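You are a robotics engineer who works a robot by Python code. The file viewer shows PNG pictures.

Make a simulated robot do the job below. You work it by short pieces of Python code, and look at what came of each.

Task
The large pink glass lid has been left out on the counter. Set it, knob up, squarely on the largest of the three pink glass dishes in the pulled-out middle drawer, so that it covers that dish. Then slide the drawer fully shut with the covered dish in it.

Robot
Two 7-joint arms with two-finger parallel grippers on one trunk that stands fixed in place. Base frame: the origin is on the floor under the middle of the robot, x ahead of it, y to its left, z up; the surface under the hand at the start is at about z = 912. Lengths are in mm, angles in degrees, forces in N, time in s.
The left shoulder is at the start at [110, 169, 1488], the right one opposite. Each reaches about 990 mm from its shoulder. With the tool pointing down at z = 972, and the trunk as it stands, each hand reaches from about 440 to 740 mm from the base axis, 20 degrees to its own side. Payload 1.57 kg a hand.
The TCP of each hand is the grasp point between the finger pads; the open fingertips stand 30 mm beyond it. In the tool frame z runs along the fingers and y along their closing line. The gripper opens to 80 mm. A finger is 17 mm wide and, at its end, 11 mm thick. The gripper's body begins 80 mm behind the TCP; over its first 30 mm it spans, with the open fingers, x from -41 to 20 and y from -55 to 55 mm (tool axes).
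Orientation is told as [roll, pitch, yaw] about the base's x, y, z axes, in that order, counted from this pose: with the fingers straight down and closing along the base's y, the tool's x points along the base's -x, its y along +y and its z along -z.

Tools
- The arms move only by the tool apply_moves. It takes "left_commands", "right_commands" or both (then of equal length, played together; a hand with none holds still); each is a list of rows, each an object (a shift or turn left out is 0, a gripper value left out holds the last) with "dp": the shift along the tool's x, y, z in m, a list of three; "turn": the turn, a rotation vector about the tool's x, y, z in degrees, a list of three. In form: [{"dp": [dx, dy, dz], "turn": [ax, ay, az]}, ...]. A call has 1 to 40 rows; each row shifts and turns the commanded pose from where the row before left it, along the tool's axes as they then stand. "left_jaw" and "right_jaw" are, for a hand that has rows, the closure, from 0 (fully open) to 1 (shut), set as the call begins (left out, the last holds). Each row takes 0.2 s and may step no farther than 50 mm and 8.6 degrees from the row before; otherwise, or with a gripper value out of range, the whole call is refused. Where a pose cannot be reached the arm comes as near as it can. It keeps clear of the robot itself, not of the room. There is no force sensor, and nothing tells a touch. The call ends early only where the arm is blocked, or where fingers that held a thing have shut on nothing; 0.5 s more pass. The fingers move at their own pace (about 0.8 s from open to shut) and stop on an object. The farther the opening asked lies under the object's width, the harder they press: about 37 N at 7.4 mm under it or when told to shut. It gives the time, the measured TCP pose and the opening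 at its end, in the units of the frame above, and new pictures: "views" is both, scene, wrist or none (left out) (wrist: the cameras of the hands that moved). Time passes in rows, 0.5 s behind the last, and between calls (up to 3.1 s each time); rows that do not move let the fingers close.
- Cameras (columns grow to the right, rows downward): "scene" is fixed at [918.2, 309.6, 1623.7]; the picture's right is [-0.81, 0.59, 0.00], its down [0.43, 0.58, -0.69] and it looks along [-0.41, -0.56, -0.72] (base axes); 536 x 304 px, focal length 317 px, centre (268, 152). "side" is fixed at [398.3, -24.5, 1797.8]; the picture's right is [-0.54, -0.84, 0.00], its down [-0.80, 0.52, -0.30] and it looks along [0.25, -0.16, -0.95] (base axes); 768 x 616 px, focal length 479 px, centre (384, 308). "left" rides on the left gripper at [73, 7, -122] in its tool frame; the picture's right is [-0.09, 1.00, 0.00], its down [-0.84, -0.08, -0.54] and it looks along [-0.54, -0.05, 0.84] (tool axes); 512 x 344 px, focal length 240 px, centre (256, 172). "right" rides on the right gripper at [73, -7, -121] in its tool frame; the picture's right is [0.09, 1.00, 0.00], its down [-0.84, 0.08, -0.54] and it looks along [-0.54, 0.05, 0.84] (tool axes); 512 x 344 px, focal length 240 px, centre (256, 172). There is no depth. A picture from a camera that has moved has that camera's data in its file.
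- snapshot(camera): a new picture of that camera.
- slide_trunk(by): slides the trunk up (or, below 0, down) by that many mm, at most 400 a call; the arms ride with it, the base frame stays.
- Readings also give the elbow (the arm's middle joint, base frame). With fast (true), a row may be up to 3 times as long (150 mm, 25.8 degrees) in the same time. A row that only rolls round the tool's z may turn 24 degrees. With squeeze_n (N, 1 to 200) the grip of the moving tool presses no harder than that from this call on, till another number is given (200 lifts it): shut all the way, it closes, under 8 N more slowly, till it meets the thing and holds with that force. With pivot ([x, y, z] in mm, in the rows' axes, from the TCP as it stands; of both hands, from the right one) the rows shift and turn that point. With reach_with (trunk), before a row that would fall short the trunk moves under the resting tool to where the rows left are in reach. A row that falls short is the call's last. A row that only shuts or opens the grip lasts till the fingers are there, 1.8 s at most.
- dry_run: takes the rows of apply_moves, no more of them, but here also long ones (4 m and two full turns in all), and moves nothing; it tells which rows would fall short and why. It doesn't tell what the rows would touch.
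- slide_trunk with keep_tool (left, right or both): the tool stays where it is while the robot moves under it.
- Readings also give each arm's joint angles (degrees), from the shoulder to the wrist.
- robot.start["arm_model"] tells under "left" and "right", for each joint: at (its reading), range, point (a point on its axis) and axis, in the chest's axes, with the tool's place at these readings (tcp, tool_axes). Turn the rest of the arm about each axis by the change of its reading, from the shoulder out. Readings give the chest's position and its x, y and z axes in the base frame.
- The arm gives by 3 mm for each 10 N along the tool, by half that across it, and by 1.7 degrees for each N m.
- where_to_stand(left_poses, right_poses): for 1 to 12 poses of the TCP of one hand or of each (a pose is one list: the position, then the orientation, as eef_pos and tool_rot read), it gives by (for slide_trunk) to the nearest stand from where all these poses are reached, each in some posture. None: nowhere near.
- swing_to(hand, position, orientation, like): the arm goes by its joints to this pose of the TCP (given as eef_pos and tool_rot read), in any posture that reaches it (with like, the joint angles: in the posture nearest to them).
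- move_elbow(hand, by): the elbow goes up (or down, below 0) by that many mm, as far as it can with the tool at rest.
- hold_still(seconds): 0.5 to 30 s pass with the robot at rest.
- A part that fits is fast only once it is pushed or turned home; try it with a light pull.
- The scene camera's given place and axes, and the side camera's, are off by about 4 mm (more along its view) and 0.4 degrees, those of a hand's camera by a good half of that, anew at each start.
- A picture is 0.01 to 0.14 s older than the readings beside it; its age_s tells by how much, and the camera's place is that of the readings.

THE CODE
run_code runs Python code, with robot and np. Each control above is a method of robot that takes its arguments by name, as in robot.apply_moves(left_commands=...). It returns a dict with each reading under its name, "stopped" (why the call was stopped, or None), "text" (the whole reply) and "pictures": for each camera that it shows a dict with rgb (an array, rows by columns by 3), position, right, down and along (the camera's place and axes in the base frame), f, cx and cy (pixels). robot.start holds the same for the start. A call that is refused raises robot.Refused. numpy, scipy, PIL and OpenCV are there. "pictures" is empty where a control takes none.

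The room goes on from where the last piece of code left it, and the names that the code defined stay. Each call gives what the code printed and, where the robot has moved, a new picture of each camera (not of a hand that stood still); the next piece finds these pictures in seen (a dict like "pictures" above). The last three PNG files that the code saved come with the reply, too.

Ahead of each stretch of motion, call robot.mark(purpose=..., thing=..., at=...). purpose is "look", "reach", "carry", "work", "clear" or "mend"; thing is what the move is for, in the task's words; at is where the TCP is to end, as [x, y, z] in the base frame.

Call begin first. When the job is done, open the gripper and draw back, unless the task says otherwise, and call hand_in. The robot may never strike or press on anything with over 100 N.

Request:
begin()

```text
The code runs in /workdir/runs/start0.
time: 0.0
left_eef_pos: [714.1, 46.1, 1172.7]
left_tool_rot: [0.1, 0.1, 0.0]
left_width: 80.2
left_joint angles: [1.2, 34.8, -8.5, 0.8, 4.3, -35.6, 16.6]
left_elbow: [519.6, 103.5, 1422.8]
right_eef_pos: [530.8, -476.5, 1217.8]
right_tool_rot: [0.1, 0.1, 0.0]
right_width: 79.9
right_joint angles: [-21.2, 36.9, 35.3, 5.9, -22.3, -39.5, -59.3]
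right_elbow: [430.7, -307.4, 1439.2]
trunk travel left (down, up): [-801.0, 89.0]
chest position: [5.2, -1.0, 1402.3]
chest axes: [[1.0, 0.0002, -0.0035], [-0.0002, 1.0, 0.0007], [0.0035, -0.0007, 1.0]]
at 0 s; pictures: scene, right, left, side
```

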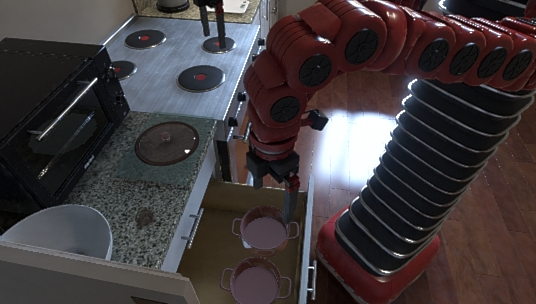

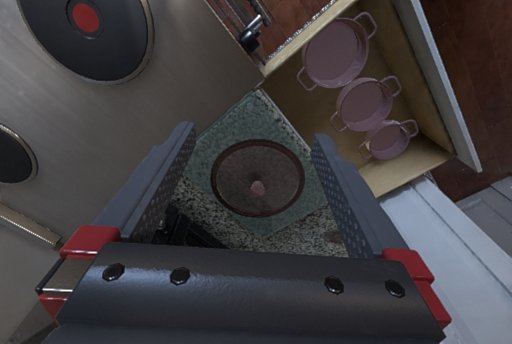

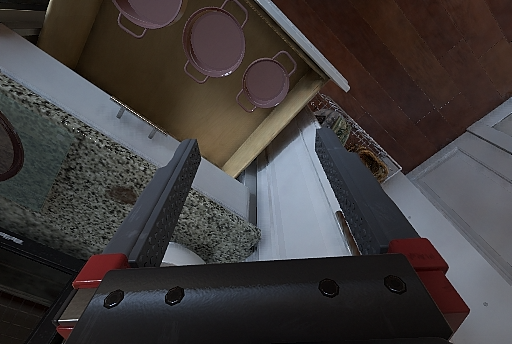

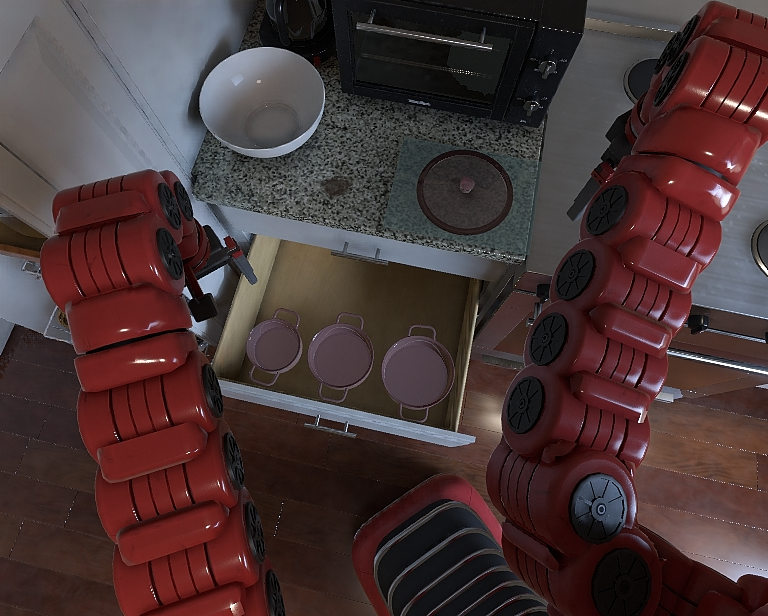

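```python
from PIL import Image
import cv2, json
S=robot.start
print(S.keys())
print(S['text'])
print(S['arm_model'])
P0=S['pictures']
for k,p in P0.items():
    print(k,{a:(np.round(b,4).tolist() if a!='rgb' else b.shape) for a,b in p.items()})
def crop(p,box,s,name,gain=1.0):
    a=p['rgb'] if isinstance(p,dict) else p
    a=(255*(a/255.)**(1/gain)).astype(np.uint8)
    im=Image.fromarray(a).crop(box); im=im.resize((im.width*s,im.height*s),Image.BICUBIC); im.save(name)
crop(P0['side'],(190,220,520,460),4,'a.png',1.4)
crop(P0['side'],(380,120,560,280),6,'b.png',1.4)
crop(P0['right'],(170,0,490,250),4,'c.png',1.4)
```

```text
dict_keys(['stopped', 'text', 'time', 'left_eef_pos', 'left_tool_rot', 'left_width', 'left_joint angles', 'left_elbow', 'right_eef_pos', 'right_tool_rot', 'right_width', 'right_joint angles', 'right_elbow', 'trunk travel left (down, up)', 'chest position', 'chest axes', 'pictures', 'arm_model'])
time: 0.0
left_eef_pos: [714.1, 46.1, 1172.7]
left_tool_rot: [0.1, 0.1, 0.0]
left_width: 80.2
left_joint angles: [1.2, 34.8, -8.5, 0.8, 4.3, -35.6, 16.6]
left_elbow: [519.6, 103.5, 1422.8]
right_eef_pos: [530.8, -476.5, 1217.8]
right_tool_rot: [0.1, 0.1, 0.0]
right_width: 79.9
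right_joint angles: [-21.2, 36.9, 35.3, 5.9, -22.3, -39.5, -59.3]
right_elbow: [430.7, -307.4, 1439.2]
trunk travel left (down, up): [-801.0, 89.0]
chest position: [5.2, -1.0, 1402.3]
chest axes: [[1.0, 0.0002, -0.0035], [-0.0002, 1.0, 0.0007], [0.0035, -0.0007, 1.0]]
{'left': {'at': [1.15, 34.82, -8.51, 0.77, 4.34, -35.6, 16.62], 'range': [[-141.0, 141.0], [-24.0, 37.0], [-36.0, 36.0], [-17.0, 37.0], [-164.0, 164.0], [-39.0, 39.0], [-172.0, 172.0]], 'point': [[104.9, 170.5, 85.8], [192.2, 172.1, -66.2], [303.2, 165.9, -37.2], [516.3, 102.8, 23.1], [569.1, 87.0, 40.0], [703.7, 46.9, -9.0], [704.0, 46.9, -69.0]], 'axis': [[-0.0035, 0.0007, 1.0], [0.0604, -2.9994, 0.0024], [-0.5062, -0.0086, 1.9349], [-1.0556, -3.847, -0.2933], [-0.9159, 0.2737, -0.2936], [-0.8581, -2.8747, -0.003], [-0.0048, 0.0004, 1.0]], 'slides': [False, False, False, False, False, False, False], 'tcp': [704.7, 46.8, -224.0], 'tool_axes': [[-1.0, 0.0, -0.0048], [0.0, 1.0, -0.0004], [0.0048, -0.0004, -1.0]]}, 'right': {'at': [-21.24, 36.92, 35.31, 5.86, -22.3, -39.52, -59.29], 'range': [[-141.0, 141.0], [-24.0, 37.0], [-36.0, 36.0], [-17.0, 37.0], [-164.0, 164.0], [-39.0, 39.0], [-172.0, 172.0]], 'point': [[104.9, -168.3, 86.1], [189.2, -135.8, -60.7], [292.2, -131.4, -23.3], [423.1, -309.2, 36.5], [448.8, -352.7, 64.3], [521.0, -474.0, 35.6], [521.4, -474.1, -24.4]], 'axis': [[0.0035, -0.0007, -1.0], [1.087, -2.7961, 0.0058], [0.6673, 0.2555, -1.868], [-2.8032, -2.5162, -1.3456], [0.4459, -0.7544, 0.4817], [-2.579, -1.5325, -0.0126], [0.0056, -0.0013, -1.0]], 'slides': [False, False, False, False, False, False, False], 'tcp': [522.3, -474.3, -179.4], 'tool_axes': [[-1.0, -0.0002, -0.0056], [-0.0002, 1.0, -0.0013], [0.0056, -0.0013, -1.0]]}}
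scene {'position': [918.2, 309.6, 1623.7], 'right': [-0.8056, 0.5924, 0.0], 'down': [0.4276, 0.5814, -0.6922], 'along': [-0.4101, -0.5576, -0.7217], 'f': 317.3, 'cx': 268.0, 'cy': 152.0, 'age_s': 0.062, 'rgb': (304, 536, 3)}
right {'position': [459.3, -482.6, 1339.3], 'right': [-0.0913, 0.9958, -0.0003], 'down': [0.8388, 0.0771, 0.5391], 'along': [0.5368, 0.0489, -0.8423], 'f': 240.5, 'cx': 256.0, 'cy': 172.0, 'age_s': 0.019, 'rgb': (344, 512, 3)}
left {'position': [640.0, 50.8, 1294.5], 'right': [0.0918, 0.9958, 0.0018], 'down': [0.8373, -0.0781, 0.5412], 'along': [0.539, -0.0481, -0.841], 'f': 240.5, 'cx': 256.0, 'cy': 172.0, 'age_s': 0.045, 'rgb': (344, 512, 3)}
side {'position': [398.3, -24.5, 1797.8], 'right': [-0.5407, -0.8412, 0.0], 'down': [-0.8028, 0.516, -0.2989], 'along': [0.2514, -0.1616, -0.9543], 'f': 479.1, 'cx': 384.0, 'cy': 308.0, 'age_s': 0.096, 'rgb': (616, 768, 3)}
at 0 s; pictures: a.png, b.png, c.png
```

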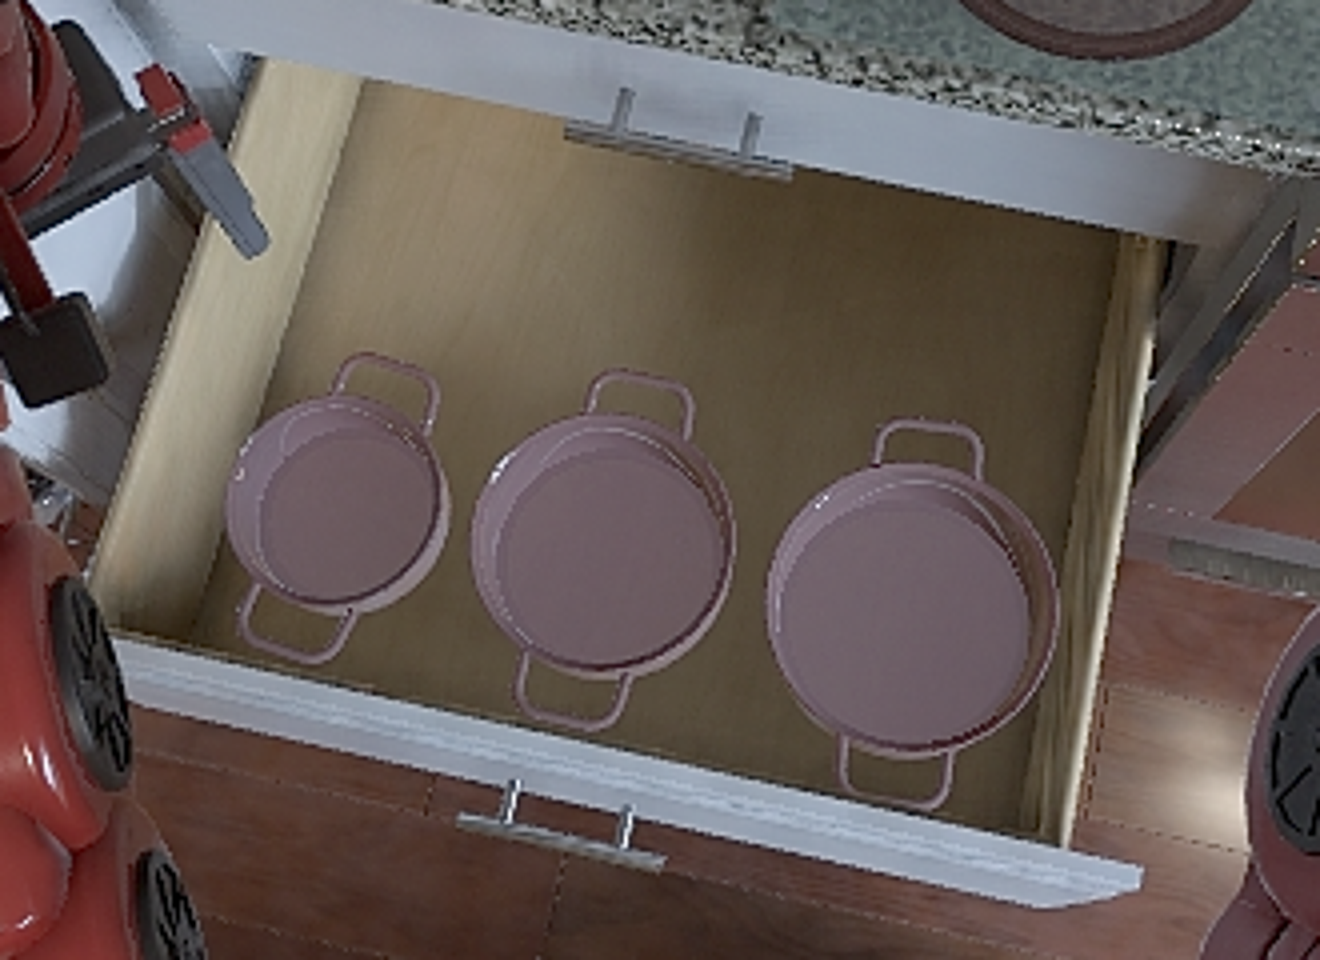

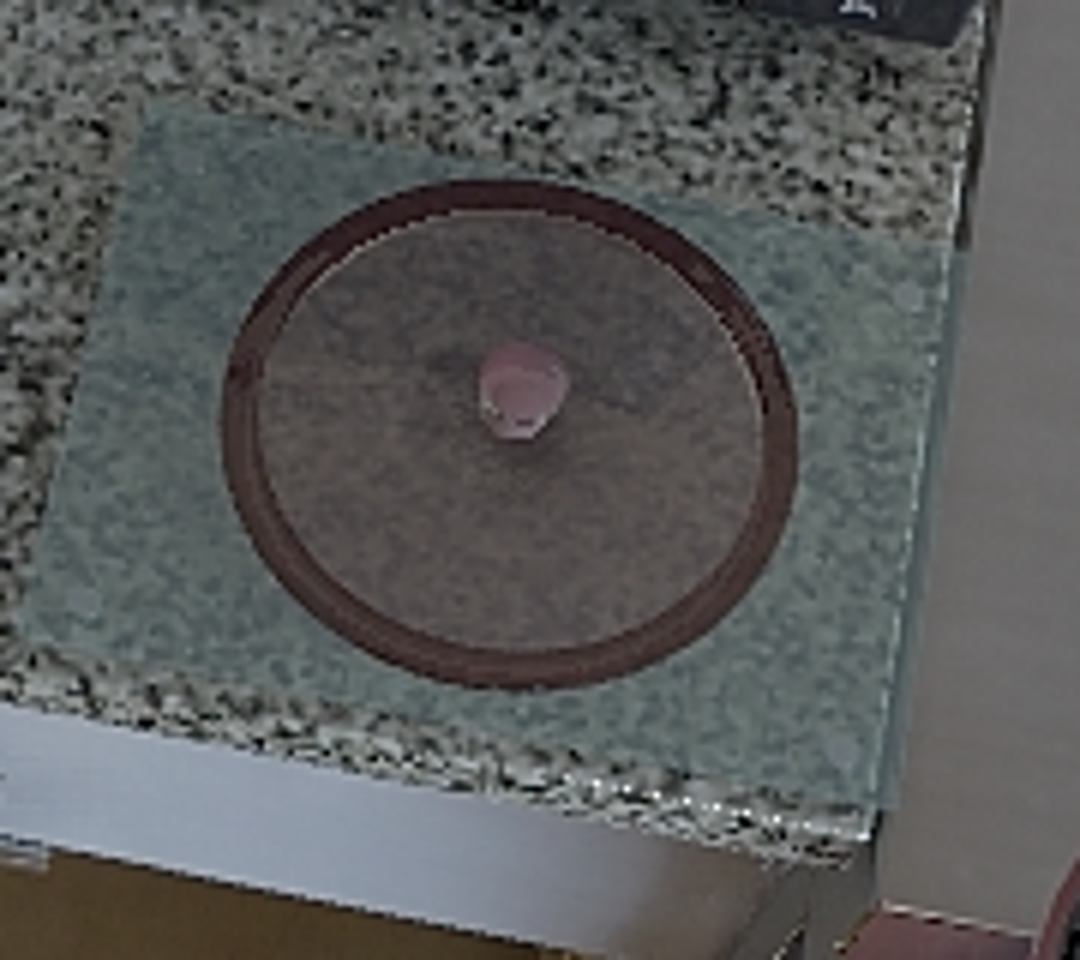

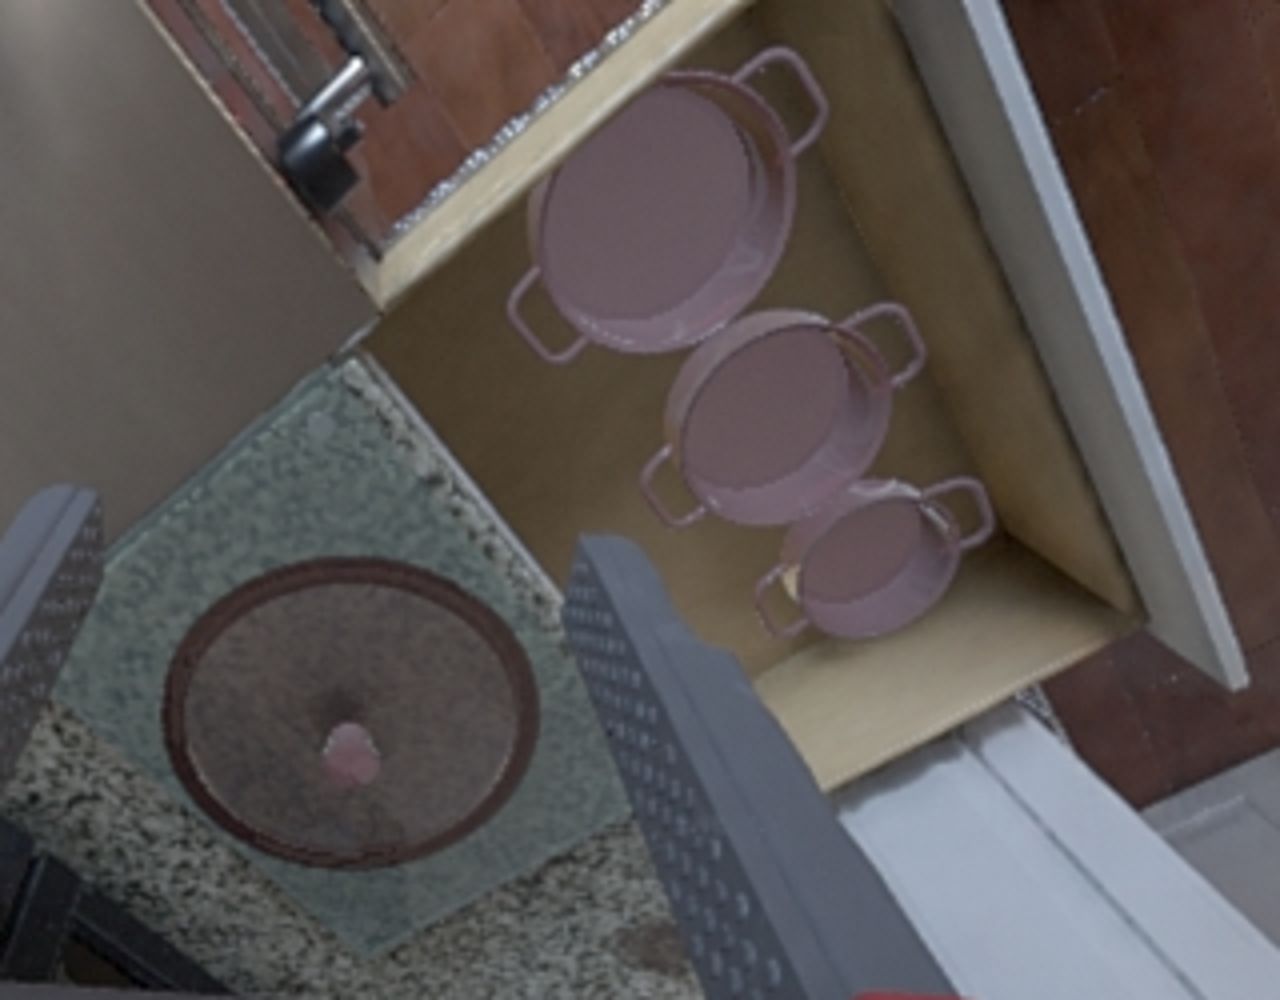

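```python
crop(P0['scene'],(110,100,230,200),9,'a.png',1.5)
crop(P0['scene'],(170,160,340,304),7,'b.png',1.5)
crop(P0['left'],(0,0,360,240),4,'c.png',1.5)
```

```text
at 0 s; pictures: a.png, b.png, c.png
```

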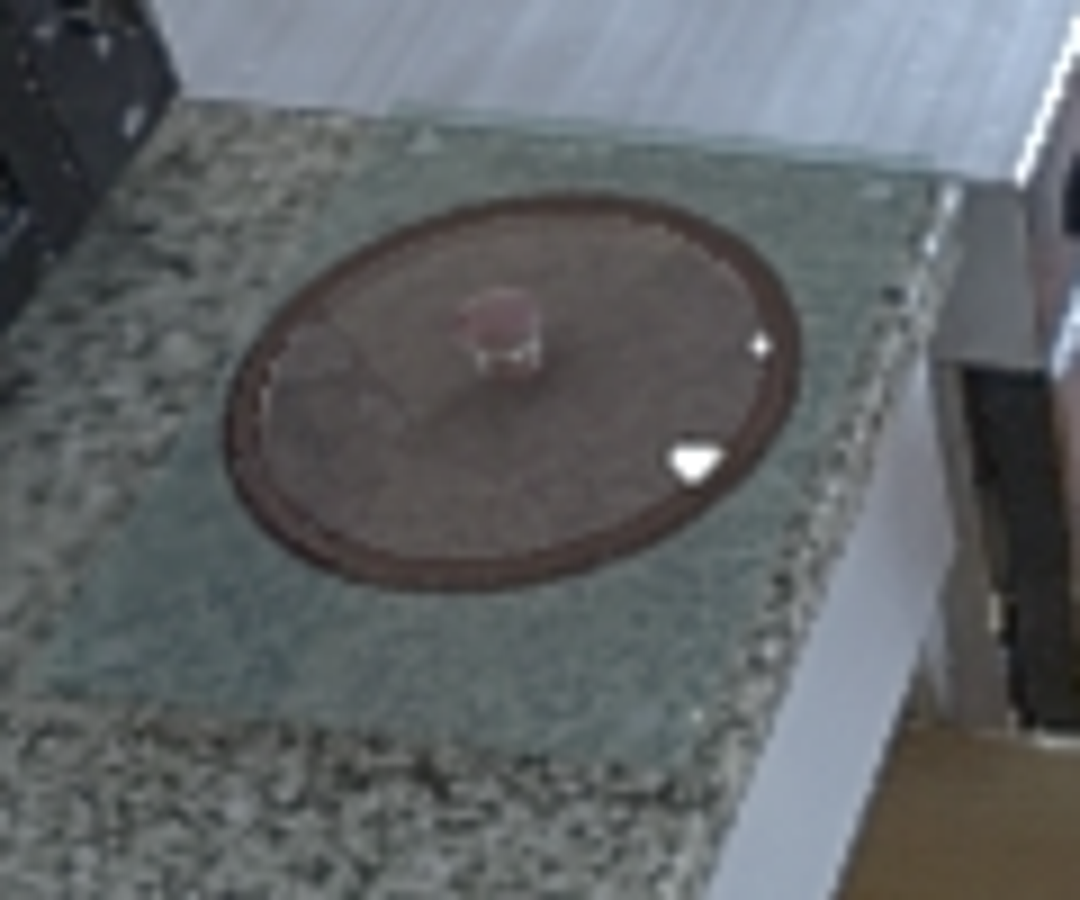

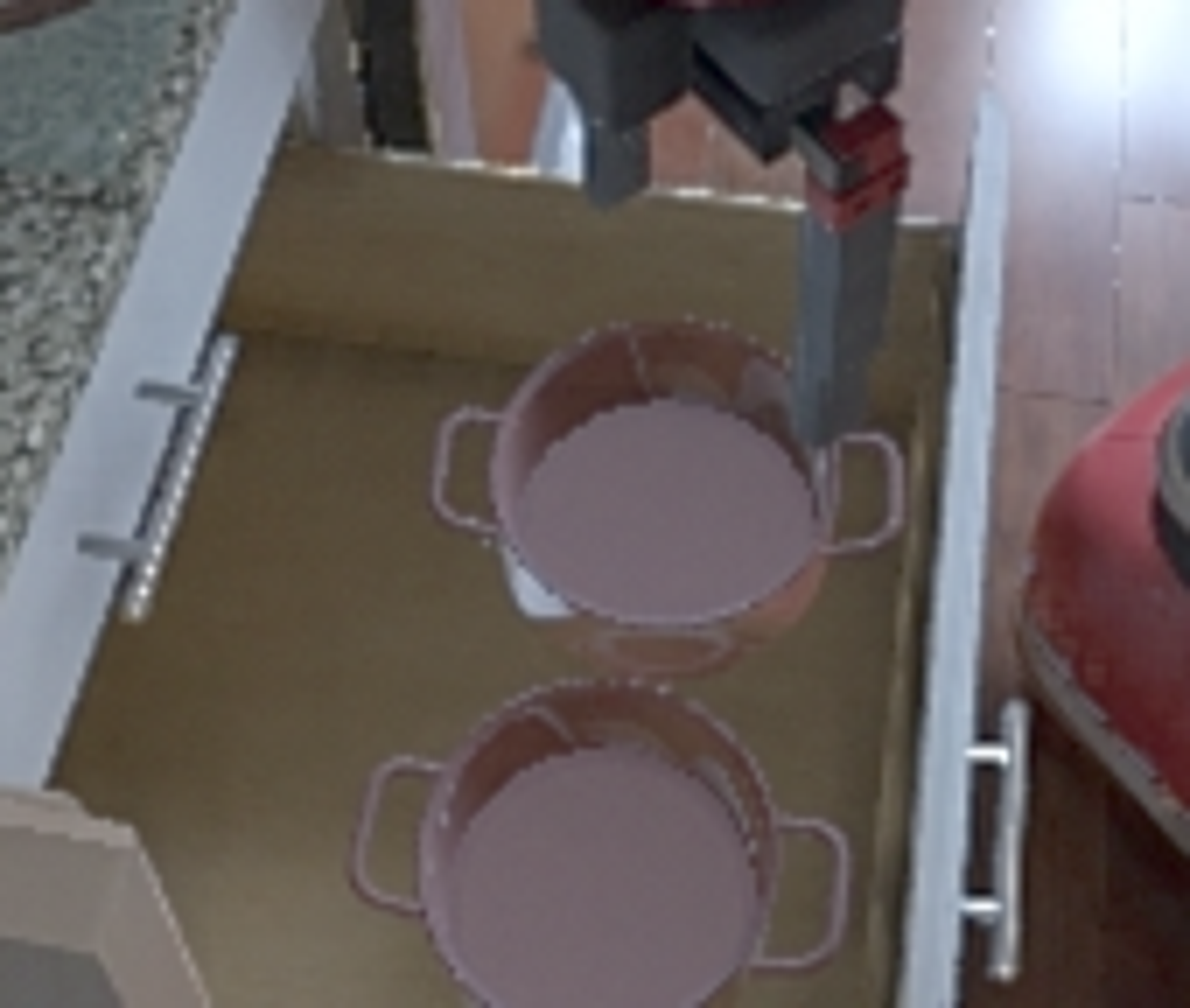

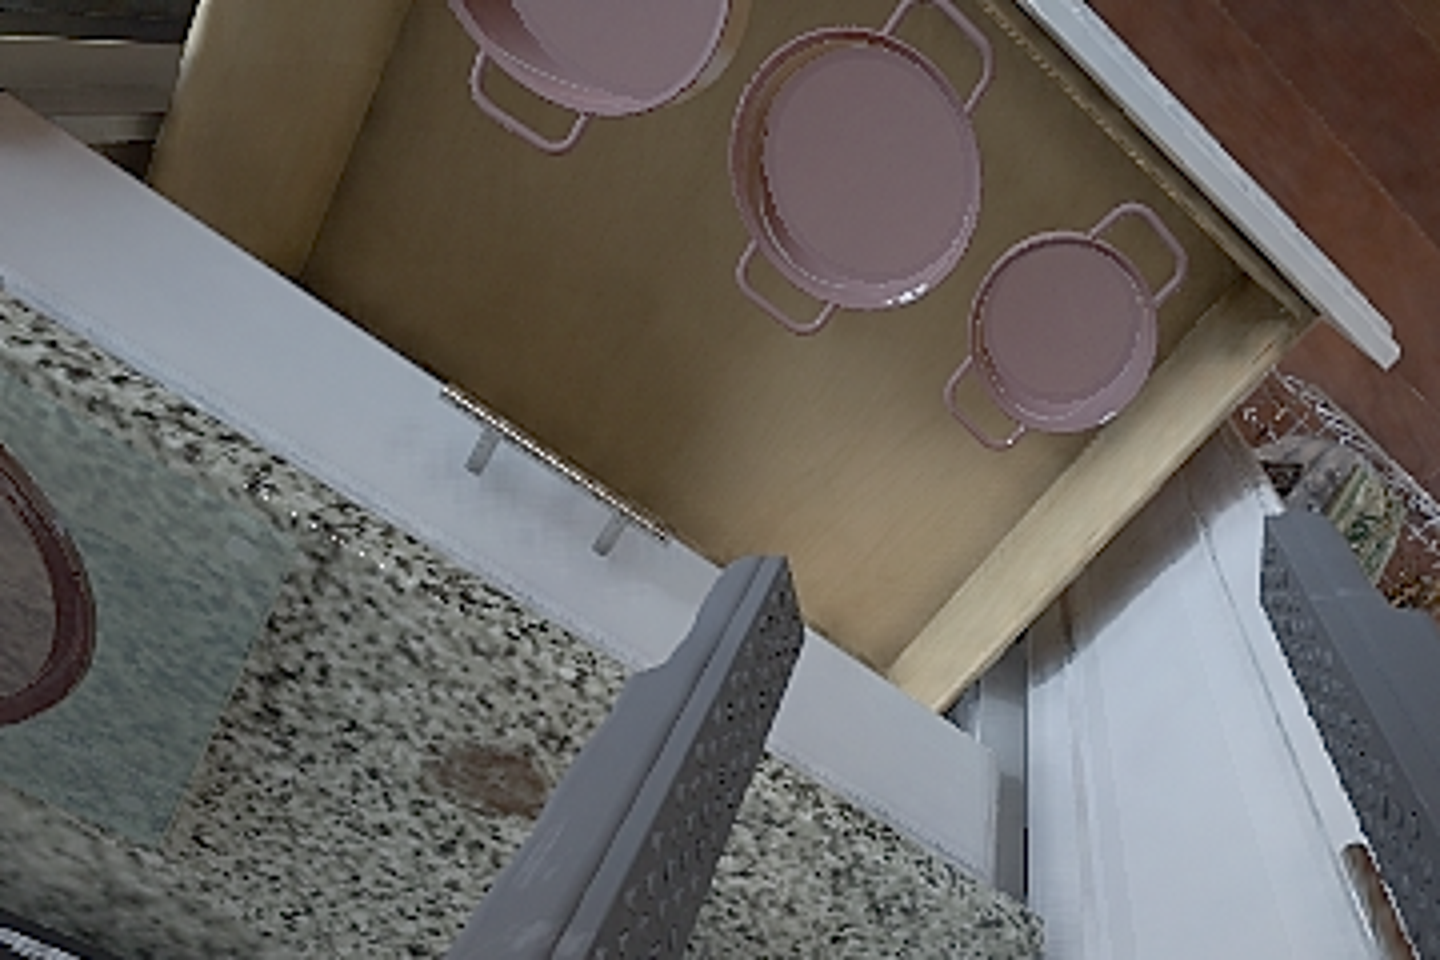

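```python
from scipy.optimize import least_squares
from scipy.spatial.transform import Rotation as Rot
np.set_printoptions(precision=2,suppress=True,linewidth=150)
def ray(p,uv):
    d=np.array(p['along'])+np.array(p['right'])*(uv[0]-p['cx'])/p['f']+np.array(p['down'])*(uv[1]-p['cy'])/p['f']
    return np.array(p['position'],float),d/np.linalg.norm(d)
def proj(p,X):
    d=np.array(X,float)-np.array(p['position']); z=d@np.array(p['along'])
    return np.stack([p['cx']+p['f']*(d@np.array(p['right']))/z,p['cy']+p['f']*(d@np.array(p['down']))/z],-1)
def onz(p,uv,z):
    o,d=ray(p,uv); return o+d*(z-o[2])/d[2]
def tri(obs):
    A=np.zeros((3,3));b=np.zeros(3)
    for p,uv in obs:
        o,d=ray(p,uv);M=np.eye(3)-np.outer(d,d);A+=M;b+=M@o
    X=np.linalg.solve(A,b)
    return X,[np.round(proj(p,X)-uv,1).tolist() for p,uv in obs]
def C(x0,y0,s): return lambda x,y:np.array([x0+x/s,y0+y/s])
sdA=C(190,220,4);sdB=C(380,120,6);rt=C(170,0,4);scA=C(110,100,9);scB=C(170,160,7);lf=C(0,0,4)
sd,sc,R_,L_=P0['side'],P0['scene'],P0['right'],P0['left']
LM={
'knob top':[(sd,sdB(524,380)),(sc,scA(498,318)),(R_,rt(352,762))],
'stain':[(sd,(335.5,186)),(sc,(145,216.5)),(L_,lf(490,782)),(R_,rt(655,948))],
'top handle R end':[(sd,sdA(792,172)),(sc,scB(228,338)),(L_,lf(443,390))],
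'top handle L end':[(sd,sdA(565,130)),(sc,scB(133,618)),(L_,lf(668,540))],
'mid handle R end':[(sd,sdA(665,861)),(sc,scB(1017,703))],
'mid handle L end':[(sd,sdA(458,821)),(sc,scB(1003,978))],
'big far handle':[(sd,sdA(930,425)),(sc,scB(440,468)),(R_,rt(528,335)),(L_,lf(513,128))],
'big near handle':[(sd,sdA(893,803)),(sc,scB(900,490)),(R_,rt(808,77))],
'med far handle':[(sd,sdA(647,377)),(sc,scB(365,830)),(R_,rt(657,505)),(L_,lf(770,307))],
'med near handle':[(sd,sdA(566,721)),(sc,scB(843,893)),(R_,rt(913,330)),(L_,lf(968,22))],
'sm far handle':[(sd,sdA(395,364)),(R_,rt(765,615)),(L_,lf(972,428))],
'sm near handle':[(sd,sdA(284,651)),(R_,rt(988,505)),(L_,lf(1163,233))],
'front top R':[(sd,sdA(1142,875)),(sc,scB(992,95))],
'front top L':[(R_,rt(1240,686)),(L_,lf(1393,360))],
'box top R front':[(sd,sdA(1066,846)),(sc,scB(955,222))],
}
T={}
for k,o in LM.items():
    X,e=tri(o);T[k]=X;print(k,X,e)
```

```text
knob top [ 750.31 -451.75  953.14] [[0.7, 0.1], [0.1, 0.3], [0.1, 0.6]]
stain [ 911.19 -239.18  914.09] [[2.5, -0.9], [-0.5, 0.9], [1.0, -1.5], [1.3, 1.2]]
top handle R end [ 751.43 -262.14  786.98] [[-0.1, -0.6], [0.0, -0.1], [0.4, -0.7]]
top handle L end [ 845.62 -168.37  784.4 ] [[0.3, -1.2], [-0.0, -0.6], [1.5, -0.9]]
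mid handle R end [483.34   4.2  539.81] [[0.1, -0.3], [0.2, 0.1]]
mid handle L end [577.3  101.18 536.89] [[0.5, -1.0], [0.8, 0.3]]
big far handle [ 637.13 -311.26  494.38] [[1.3, -0.5], [0.0, -0.1], [-0.4, 1.8], [1.3, -2.2]]
big near handle [ 433.81 -141.38  497.09] [[0.6, 0.5], [0.3, -0.0], [-0.4, 1.1]]
med far handle [ 777.25 -160.11  486.37] [[0.5, -0.0], [0.0, -0.3], [-0.5, 1.0], [0.9, -1.1]]
med near handle [602.39  14.19 488.26] [[-0.4, -0.7], [0.2, 0.9], [-0.6, 1.2], [-1.1, -3.1]]
sm far handle [889.52 -13.6  473.45] [[0.2, -0.5], [-0.6, 1.2], [0.6, -1.9]]
sm near handle [749.56 151.79 481.74] [[-0.2, -1.1], [-0.8, 0.8], [0.8, -2.3]]
front top R [ 322.84 -218.14  693.7 ] [[0.0, -0.1], [0.1, 0.0]]
front top L [805.89 262.3  695.24] [[-0.7, 0.8], [0.4, -1.3]]
box top R front [ 355.69 -202.11  622.45] [[-0.0, 0.0], [0.0, 0.0]]
at 0 s; pictures: none, as the robot has not moved
```

```python
def fitcircle(obs,x0):
    def res(q):
        r=[]
        for p,pts in obs:
            for uv in pts:
                X=onz(p,uv,q[2]); dist=np.linalg.norm(X-np.array(p['position']))
                r.append((np.hypot(*(X[:2]-q[:2]))-q[3])/dist*p['f'])
        return r
    s=least_squares(res,x0);return s.x,np.round(s.fun,1)
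lid=[(sd,[sdB(*q) for q in [(222,420),(505,178),(798,450),(520,691),(300,258),(720,262),(715,625),(300,605)]]),
(R_,[rt(*q) for q in [(163,715),(350,557),(540,712),(350,870)]]),
(sc,[scA(*q) for q in [(224,430),(575,192),(802,350),(450,593)]])]
print(fitcircle(lid,[750,-450,920,100]))
dish=[(sd,[sdA(*q) for q in [(767,605),(912,462),(1060,610),(912,757)]]),
(R_,[rt(*q) for q in [(797,190),(645,353),(690,72),(580,330),(540,265),(745,305)]]),
(sc,[scB(*q) for q in [(492,475),(665,320),(835,490),(665,626)]]),
(L_,[lf(*q) for q in [(610,116),(450,5),(500,70),(732,10)]])]
print(fitcircle(dish,[535,-226,500,100]))
crop(sd,(0,0,768,616),2,'a.png',1.6)
crop(sc,(0,0,536,304),3,'b.png',1.6)
crop(L_,(0,0,512,344),3,'c.png',1.6)
```

```text
(array([ 750.29, -451.42,  923.91,   99.62]), array([ 0.4,  0.4, -0.8,  0.2, -0.5,  0.4, -0.2,  1. ,  0. ,  0.3, -0.7, -0.2, -0.1,  0.6, -0.6, -0.6]))
(array([ 536.83, -225.38,  512.57,   99.72]), array([ 0.2, -0.7, -0.8,  1. ,  0.3, -0.9,  0.3, -1.2, -0.6, -0.9,  0. , -0.4, -1.3, -0.6,  1.5,  1. ,  1.8,  0.7]))
at 0 s; pictures: a.png, b.png, c.png
```

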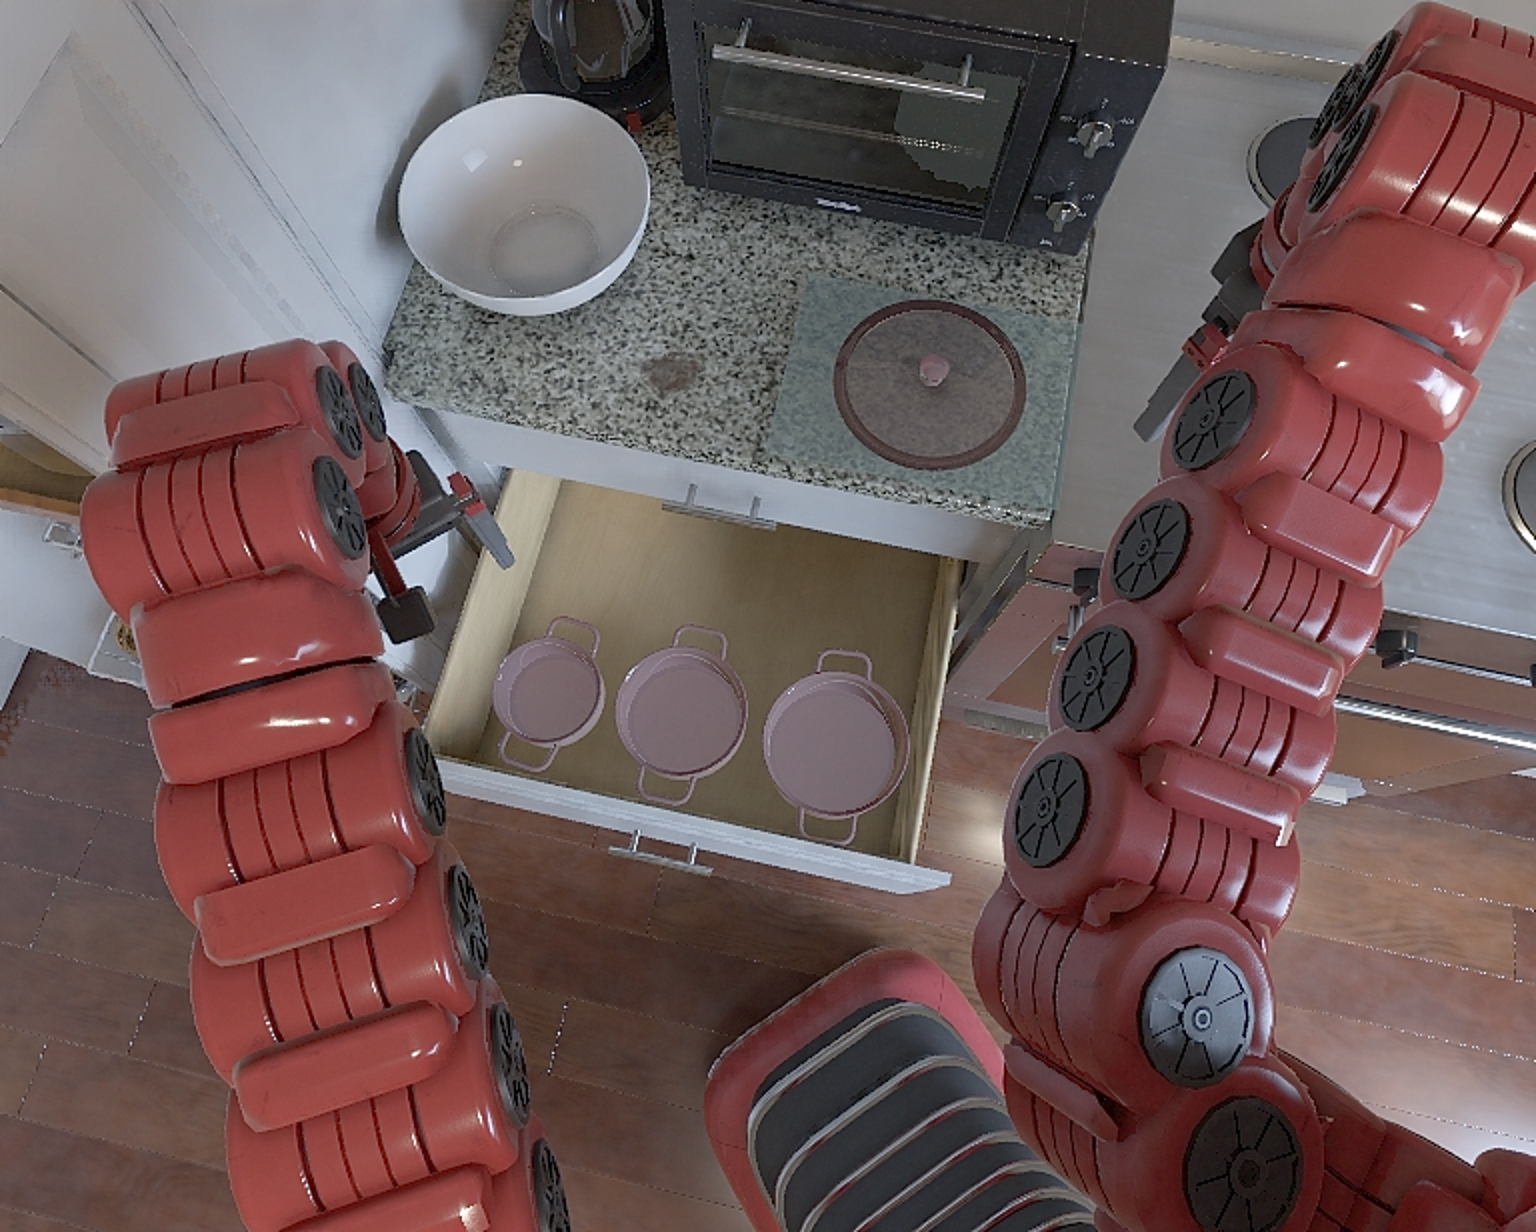

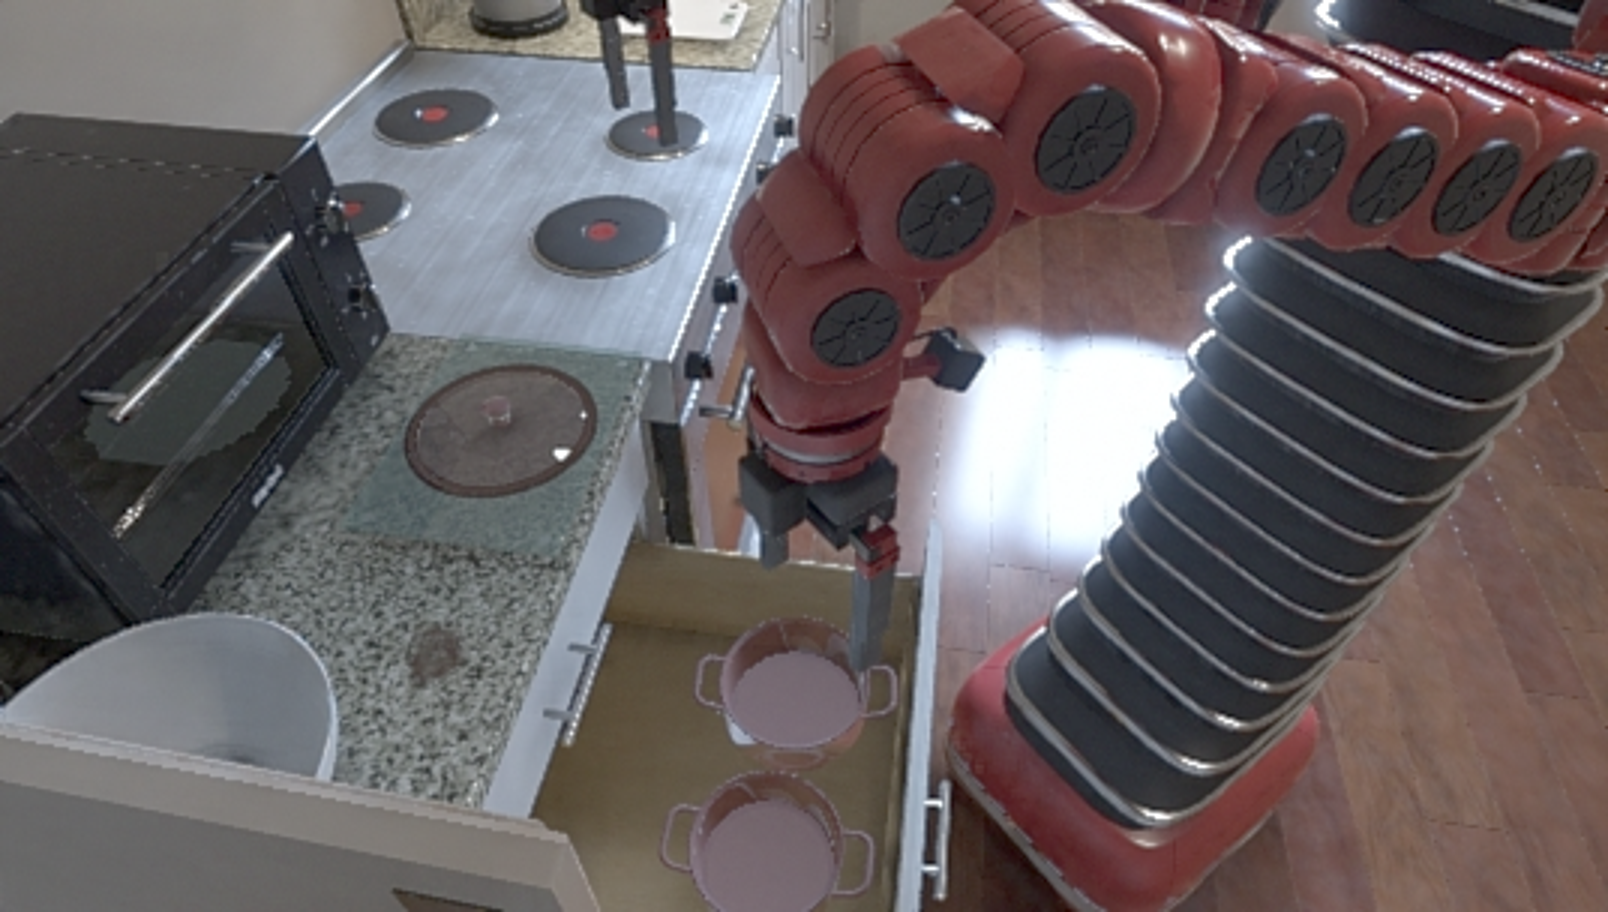

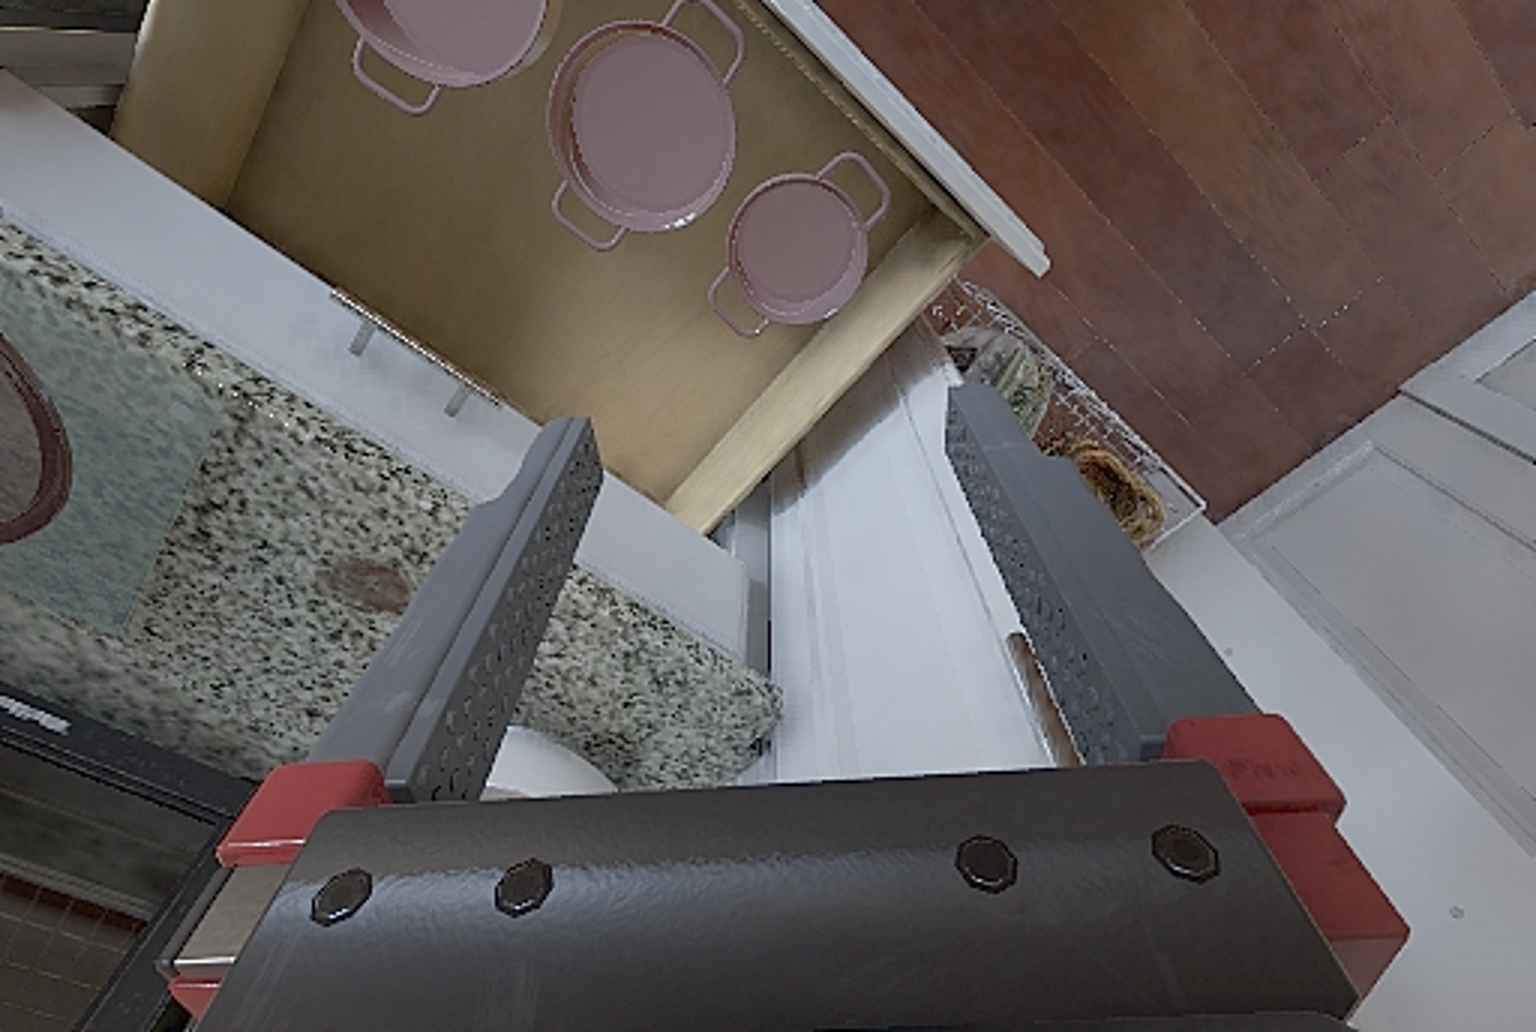

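```python
q2=np.sqrt(.5)
def ab(X): return np.array([(X[0]+X[1])*q2,(X[0]-X[1])*q2,X[2]])
def xy(a,b,z): return np.array([(a+b)*q2,(a-b)*q2,z])
s2=C(0,0,2);s3=C(0,0,3)
LM2={'oven handle R':[(sd,s2(985,95)),(sc,s3(290,238))],
'oven handle L':[(sd,s2(714,50)),(sc,s3(117,415))],
'oven knob up':[(sd,s2(1095,135)),(sc,s3(335,208))],
'oven bottom R':[(sd,s2(1078,252)),(sc,s3(388,328))],
'counter R corner':[(sd,s2(1050,518)),(sc,s3(647,363)),(R_,rt(350,358))],
'stove knob':[(sd,s2(1085,582)),(sc,s3(698,366)),(R_,rt(318,165))],
}
for k,o in LM2.items():
    X,e=tri(o);T[k]=X;print(k,X,e)
for k in T: print(k,ab(T[k]))
print('base corner',onz(sd,s2(895,950),300),onz(sd,s2(705,1080),300),onz(sc,s3(950,720),300))
for yaw in [0,-20,-45]:
  print(yaw)
  for nm,ps in [('grasp',[[750,-451,967,0,0,yaw],[750,-451,1020,0,0,yaw]]),('place',[[537,-225,560,0,0,yaw]]),('both',[[750,-451,967,0,0,yaw],[750,-451,1020,0,0,yaw],[537,-225,560,0,0,yaw],[537,-225,1000,0,0,yaw]])]:
    print(nm,robot.where_to_stand(right_poses=ps)['text'])
```

```text
oven handle R [ 857.71 -538.72 1152.39] [[-0.2, 1.0], [-0.5, -0.4]]
oven handle L [1020.77 -369.51 1158.09] [[0.0, -0.3], [0.2, 0.1]]
oven knob up [ 800.03 -628.73 1113.98] [[0.3, -1.5], [0.8, 0.5]]
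oven bottom R [ 791.05 -672.76  932.99] [[0.1, -0.2], [0.1, 0.1]]
counter R corner [ 566.41 -471.31  904.93] [[0.2, 0.1], [0.6, 0.1], [-0.6, 1.1]]
stove knob [ 496.31 -487.96  851.11] [[2.4, 0.3], [-0.5, 0.5], [1.7, 0.9]]
knob top [211.11 849.98 953.14]
stain [475.18 813.44 914.09]
top handle R end [345.98 716.71 786.98]
top handle L end [478.89 717.   784.4 ]
mid handle R end [344.74 338.81 539.81]
mid handle L end [479.76 336.67 536.89]
big far handle [230.43 670.62 494.38]
big near handle [206.77 406.72 497.09]
med far handle [436.38 662.81 486.37]
med near handle [435.99 415.92 488.26]
sm far handle [619.37 638.6  473.45]
sm near handle [637.35 422.69 481.74]
front top R [ 74.04 382.53 693.7 ]
front top L [755.32 384.38 695.24]
box top R front [108.6  394.43 622.45]
oven handle R [ 225.56  987.43 1152.39]
oven handle L [ 460.51  983.08 1158.09]
oven knob up [ 121.13 1010.28 1113.98]
oven bottom R [  83.65 1035.07  932.99]
counter R corner [ 67.25 733.77 904.93]
stove knob [  5.91 695.98 851.11]
base corner [ 256.66 -156.42  300.  ] [259.57 171.17 300.  ] [ 316.86 -132.99  300.  ]
0
grasp by: None
place by: -300.0
both by: None
-20
grasp by: None
place by: -300.0
both by: None
-45
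grasp by: None
place by: -300.0
both by: None
at 0 s; pictures: scene, side
```

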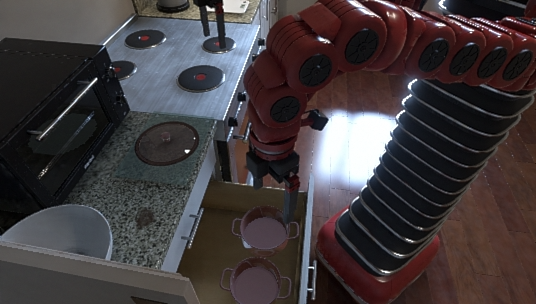

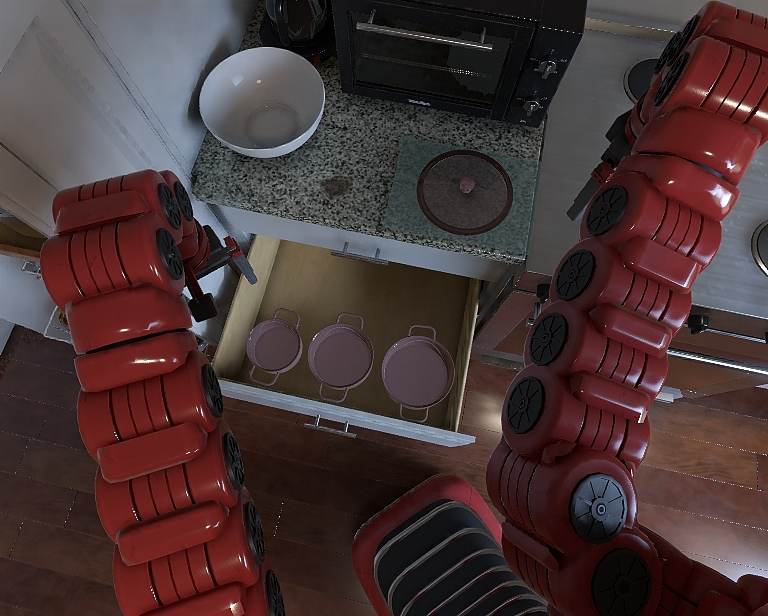

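```python
for th in [10,14,18,22,26,30,35]:
    print(th,[robot.where_to_stand(right_poses=[[750-20*np.sin(np.radians(th))*.915,-451+20*np.sin(np.radians(th))*.4,z,0,-th,-24]])['by'] for z in (965,1010)])
AM=S['arm_model']
def rv(ax,deg): return Rot.from_rotvec(np.array(ax,float)*np.radians(deg)).as_matrix()
def fk(q,side,L):
    s=1 if side=='left' else -1
    p=np.array([104.9,170.5 if s>0 else -168.3,86.0]);R=rv([0,1,0],-0.2)
    axs=[[0,0,s]]+[[0,-1,0]]*3+[[s,0,0]]*2+[[0,-1,0]]*4+[[0,0,s]]+[[0,-1,0]]*3+[[0,0,s]]
    idx=[0,1,1,1,2,2,3,3,3,3,4,5,5,5,6]
    ln=[L[0],L[1],L[1],L[2],L[3],L[4],L[5],L[5],L[5],L[6],L[7],L[8],L[8],L[9],L[10]]
    pts=[];aa=[]
    for a,i,l in zip(axs,idx,ln):
        pts.append(p.copy());aa.append(R@np.array(a,float));R=R@rv(a,q[i]);p=p+R@np.array([0,0,-l])
    return np.array(pts),np.array(aa),p,R,np.array(idx)
L0=np.array([68,100,70,70,70,60,40,50,70,30,155.])
def res(L):
    r=[]
    for side in AM:
        m=AM[side];pts,aa,p,R,idx=fk(m['at'],side,L)
        for j in range(1,7):
            d=pts[idx==j].mean(0)-m['point'][j]
            r+=list(d)
        r+=list(p-m['tcp'])
    return np.r_[r,(L-L0)*0.01]
s=least_squares(res,L0);print(s.x);print(s.fun[:42].reshape(-1,3))
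for side in AM:
    pts,aa,p,R,idx=fk(AM[side]['at'],side,s.x)
    print(np.array([aa[idx==j].sum(0) for j in range(7)])-AM[side]['axis']);print(R)
```

```text
10 [None, None]
14 [None, None]
18 [-200.0, -200.0]
22 [-300.0, -200.0]
26 [-200.0, -200.0]
30 [-200.0, -100.0]
35 [-100.0, -100.0]
[  80.2    67.48   57.15   40.1   -38.57  175.97 -191.13   67.08   49.99   49.65  155.  ]
[[-40.1   -0.66  27.41]
 [-21.46   5.17 -16.03]
 [ -7.11   3.91 -11.06]
 [  8.51  -0.27 -12.24]
 [-25.01   9.66  32.37]
 [  8.81  -0.39  10.42]
 [  8.9   -0.25  10.42]
 [-38.55 -14.88  24.44]
 [-20.4   15.36 -16.99]
 [ -8.53  12.84  -2.78]
 [ 21.06  -3.52 -33.84]
 [  1.    29.9    8.13]
 [ 20.25  -2.37 -10.25]
 [ 20.26  -2.32 -10.25]]
[[ 0. -0. -0.]
 [-0.  0. -0.]
 [ 0. -0. -0.]
 [-0.  0. -0.]
 [ 0.  0. -0.]
 [-0.  0. -0.]
 [-0. -0. -0.]]
[[ 1.    0.   -0.01]
 [-0.    1.   -0.  ]
 [ 0.01  0.    1.  ]]
[[-0.  0.  0.]
 [-0. -0. -0.]
 [-0.  0.  0.]
 [ 0.  0. -0.]
 [-0. -0. -0.]
 [-0.  0. -0.]
 [ 0.  0.  0.]]
[[ 1.   -0.   -0.01]
 [ 0.    1.    0.  ]
 [ 0.01 -0.    1.  ]]
at 0 s; pictures: scene, side
```

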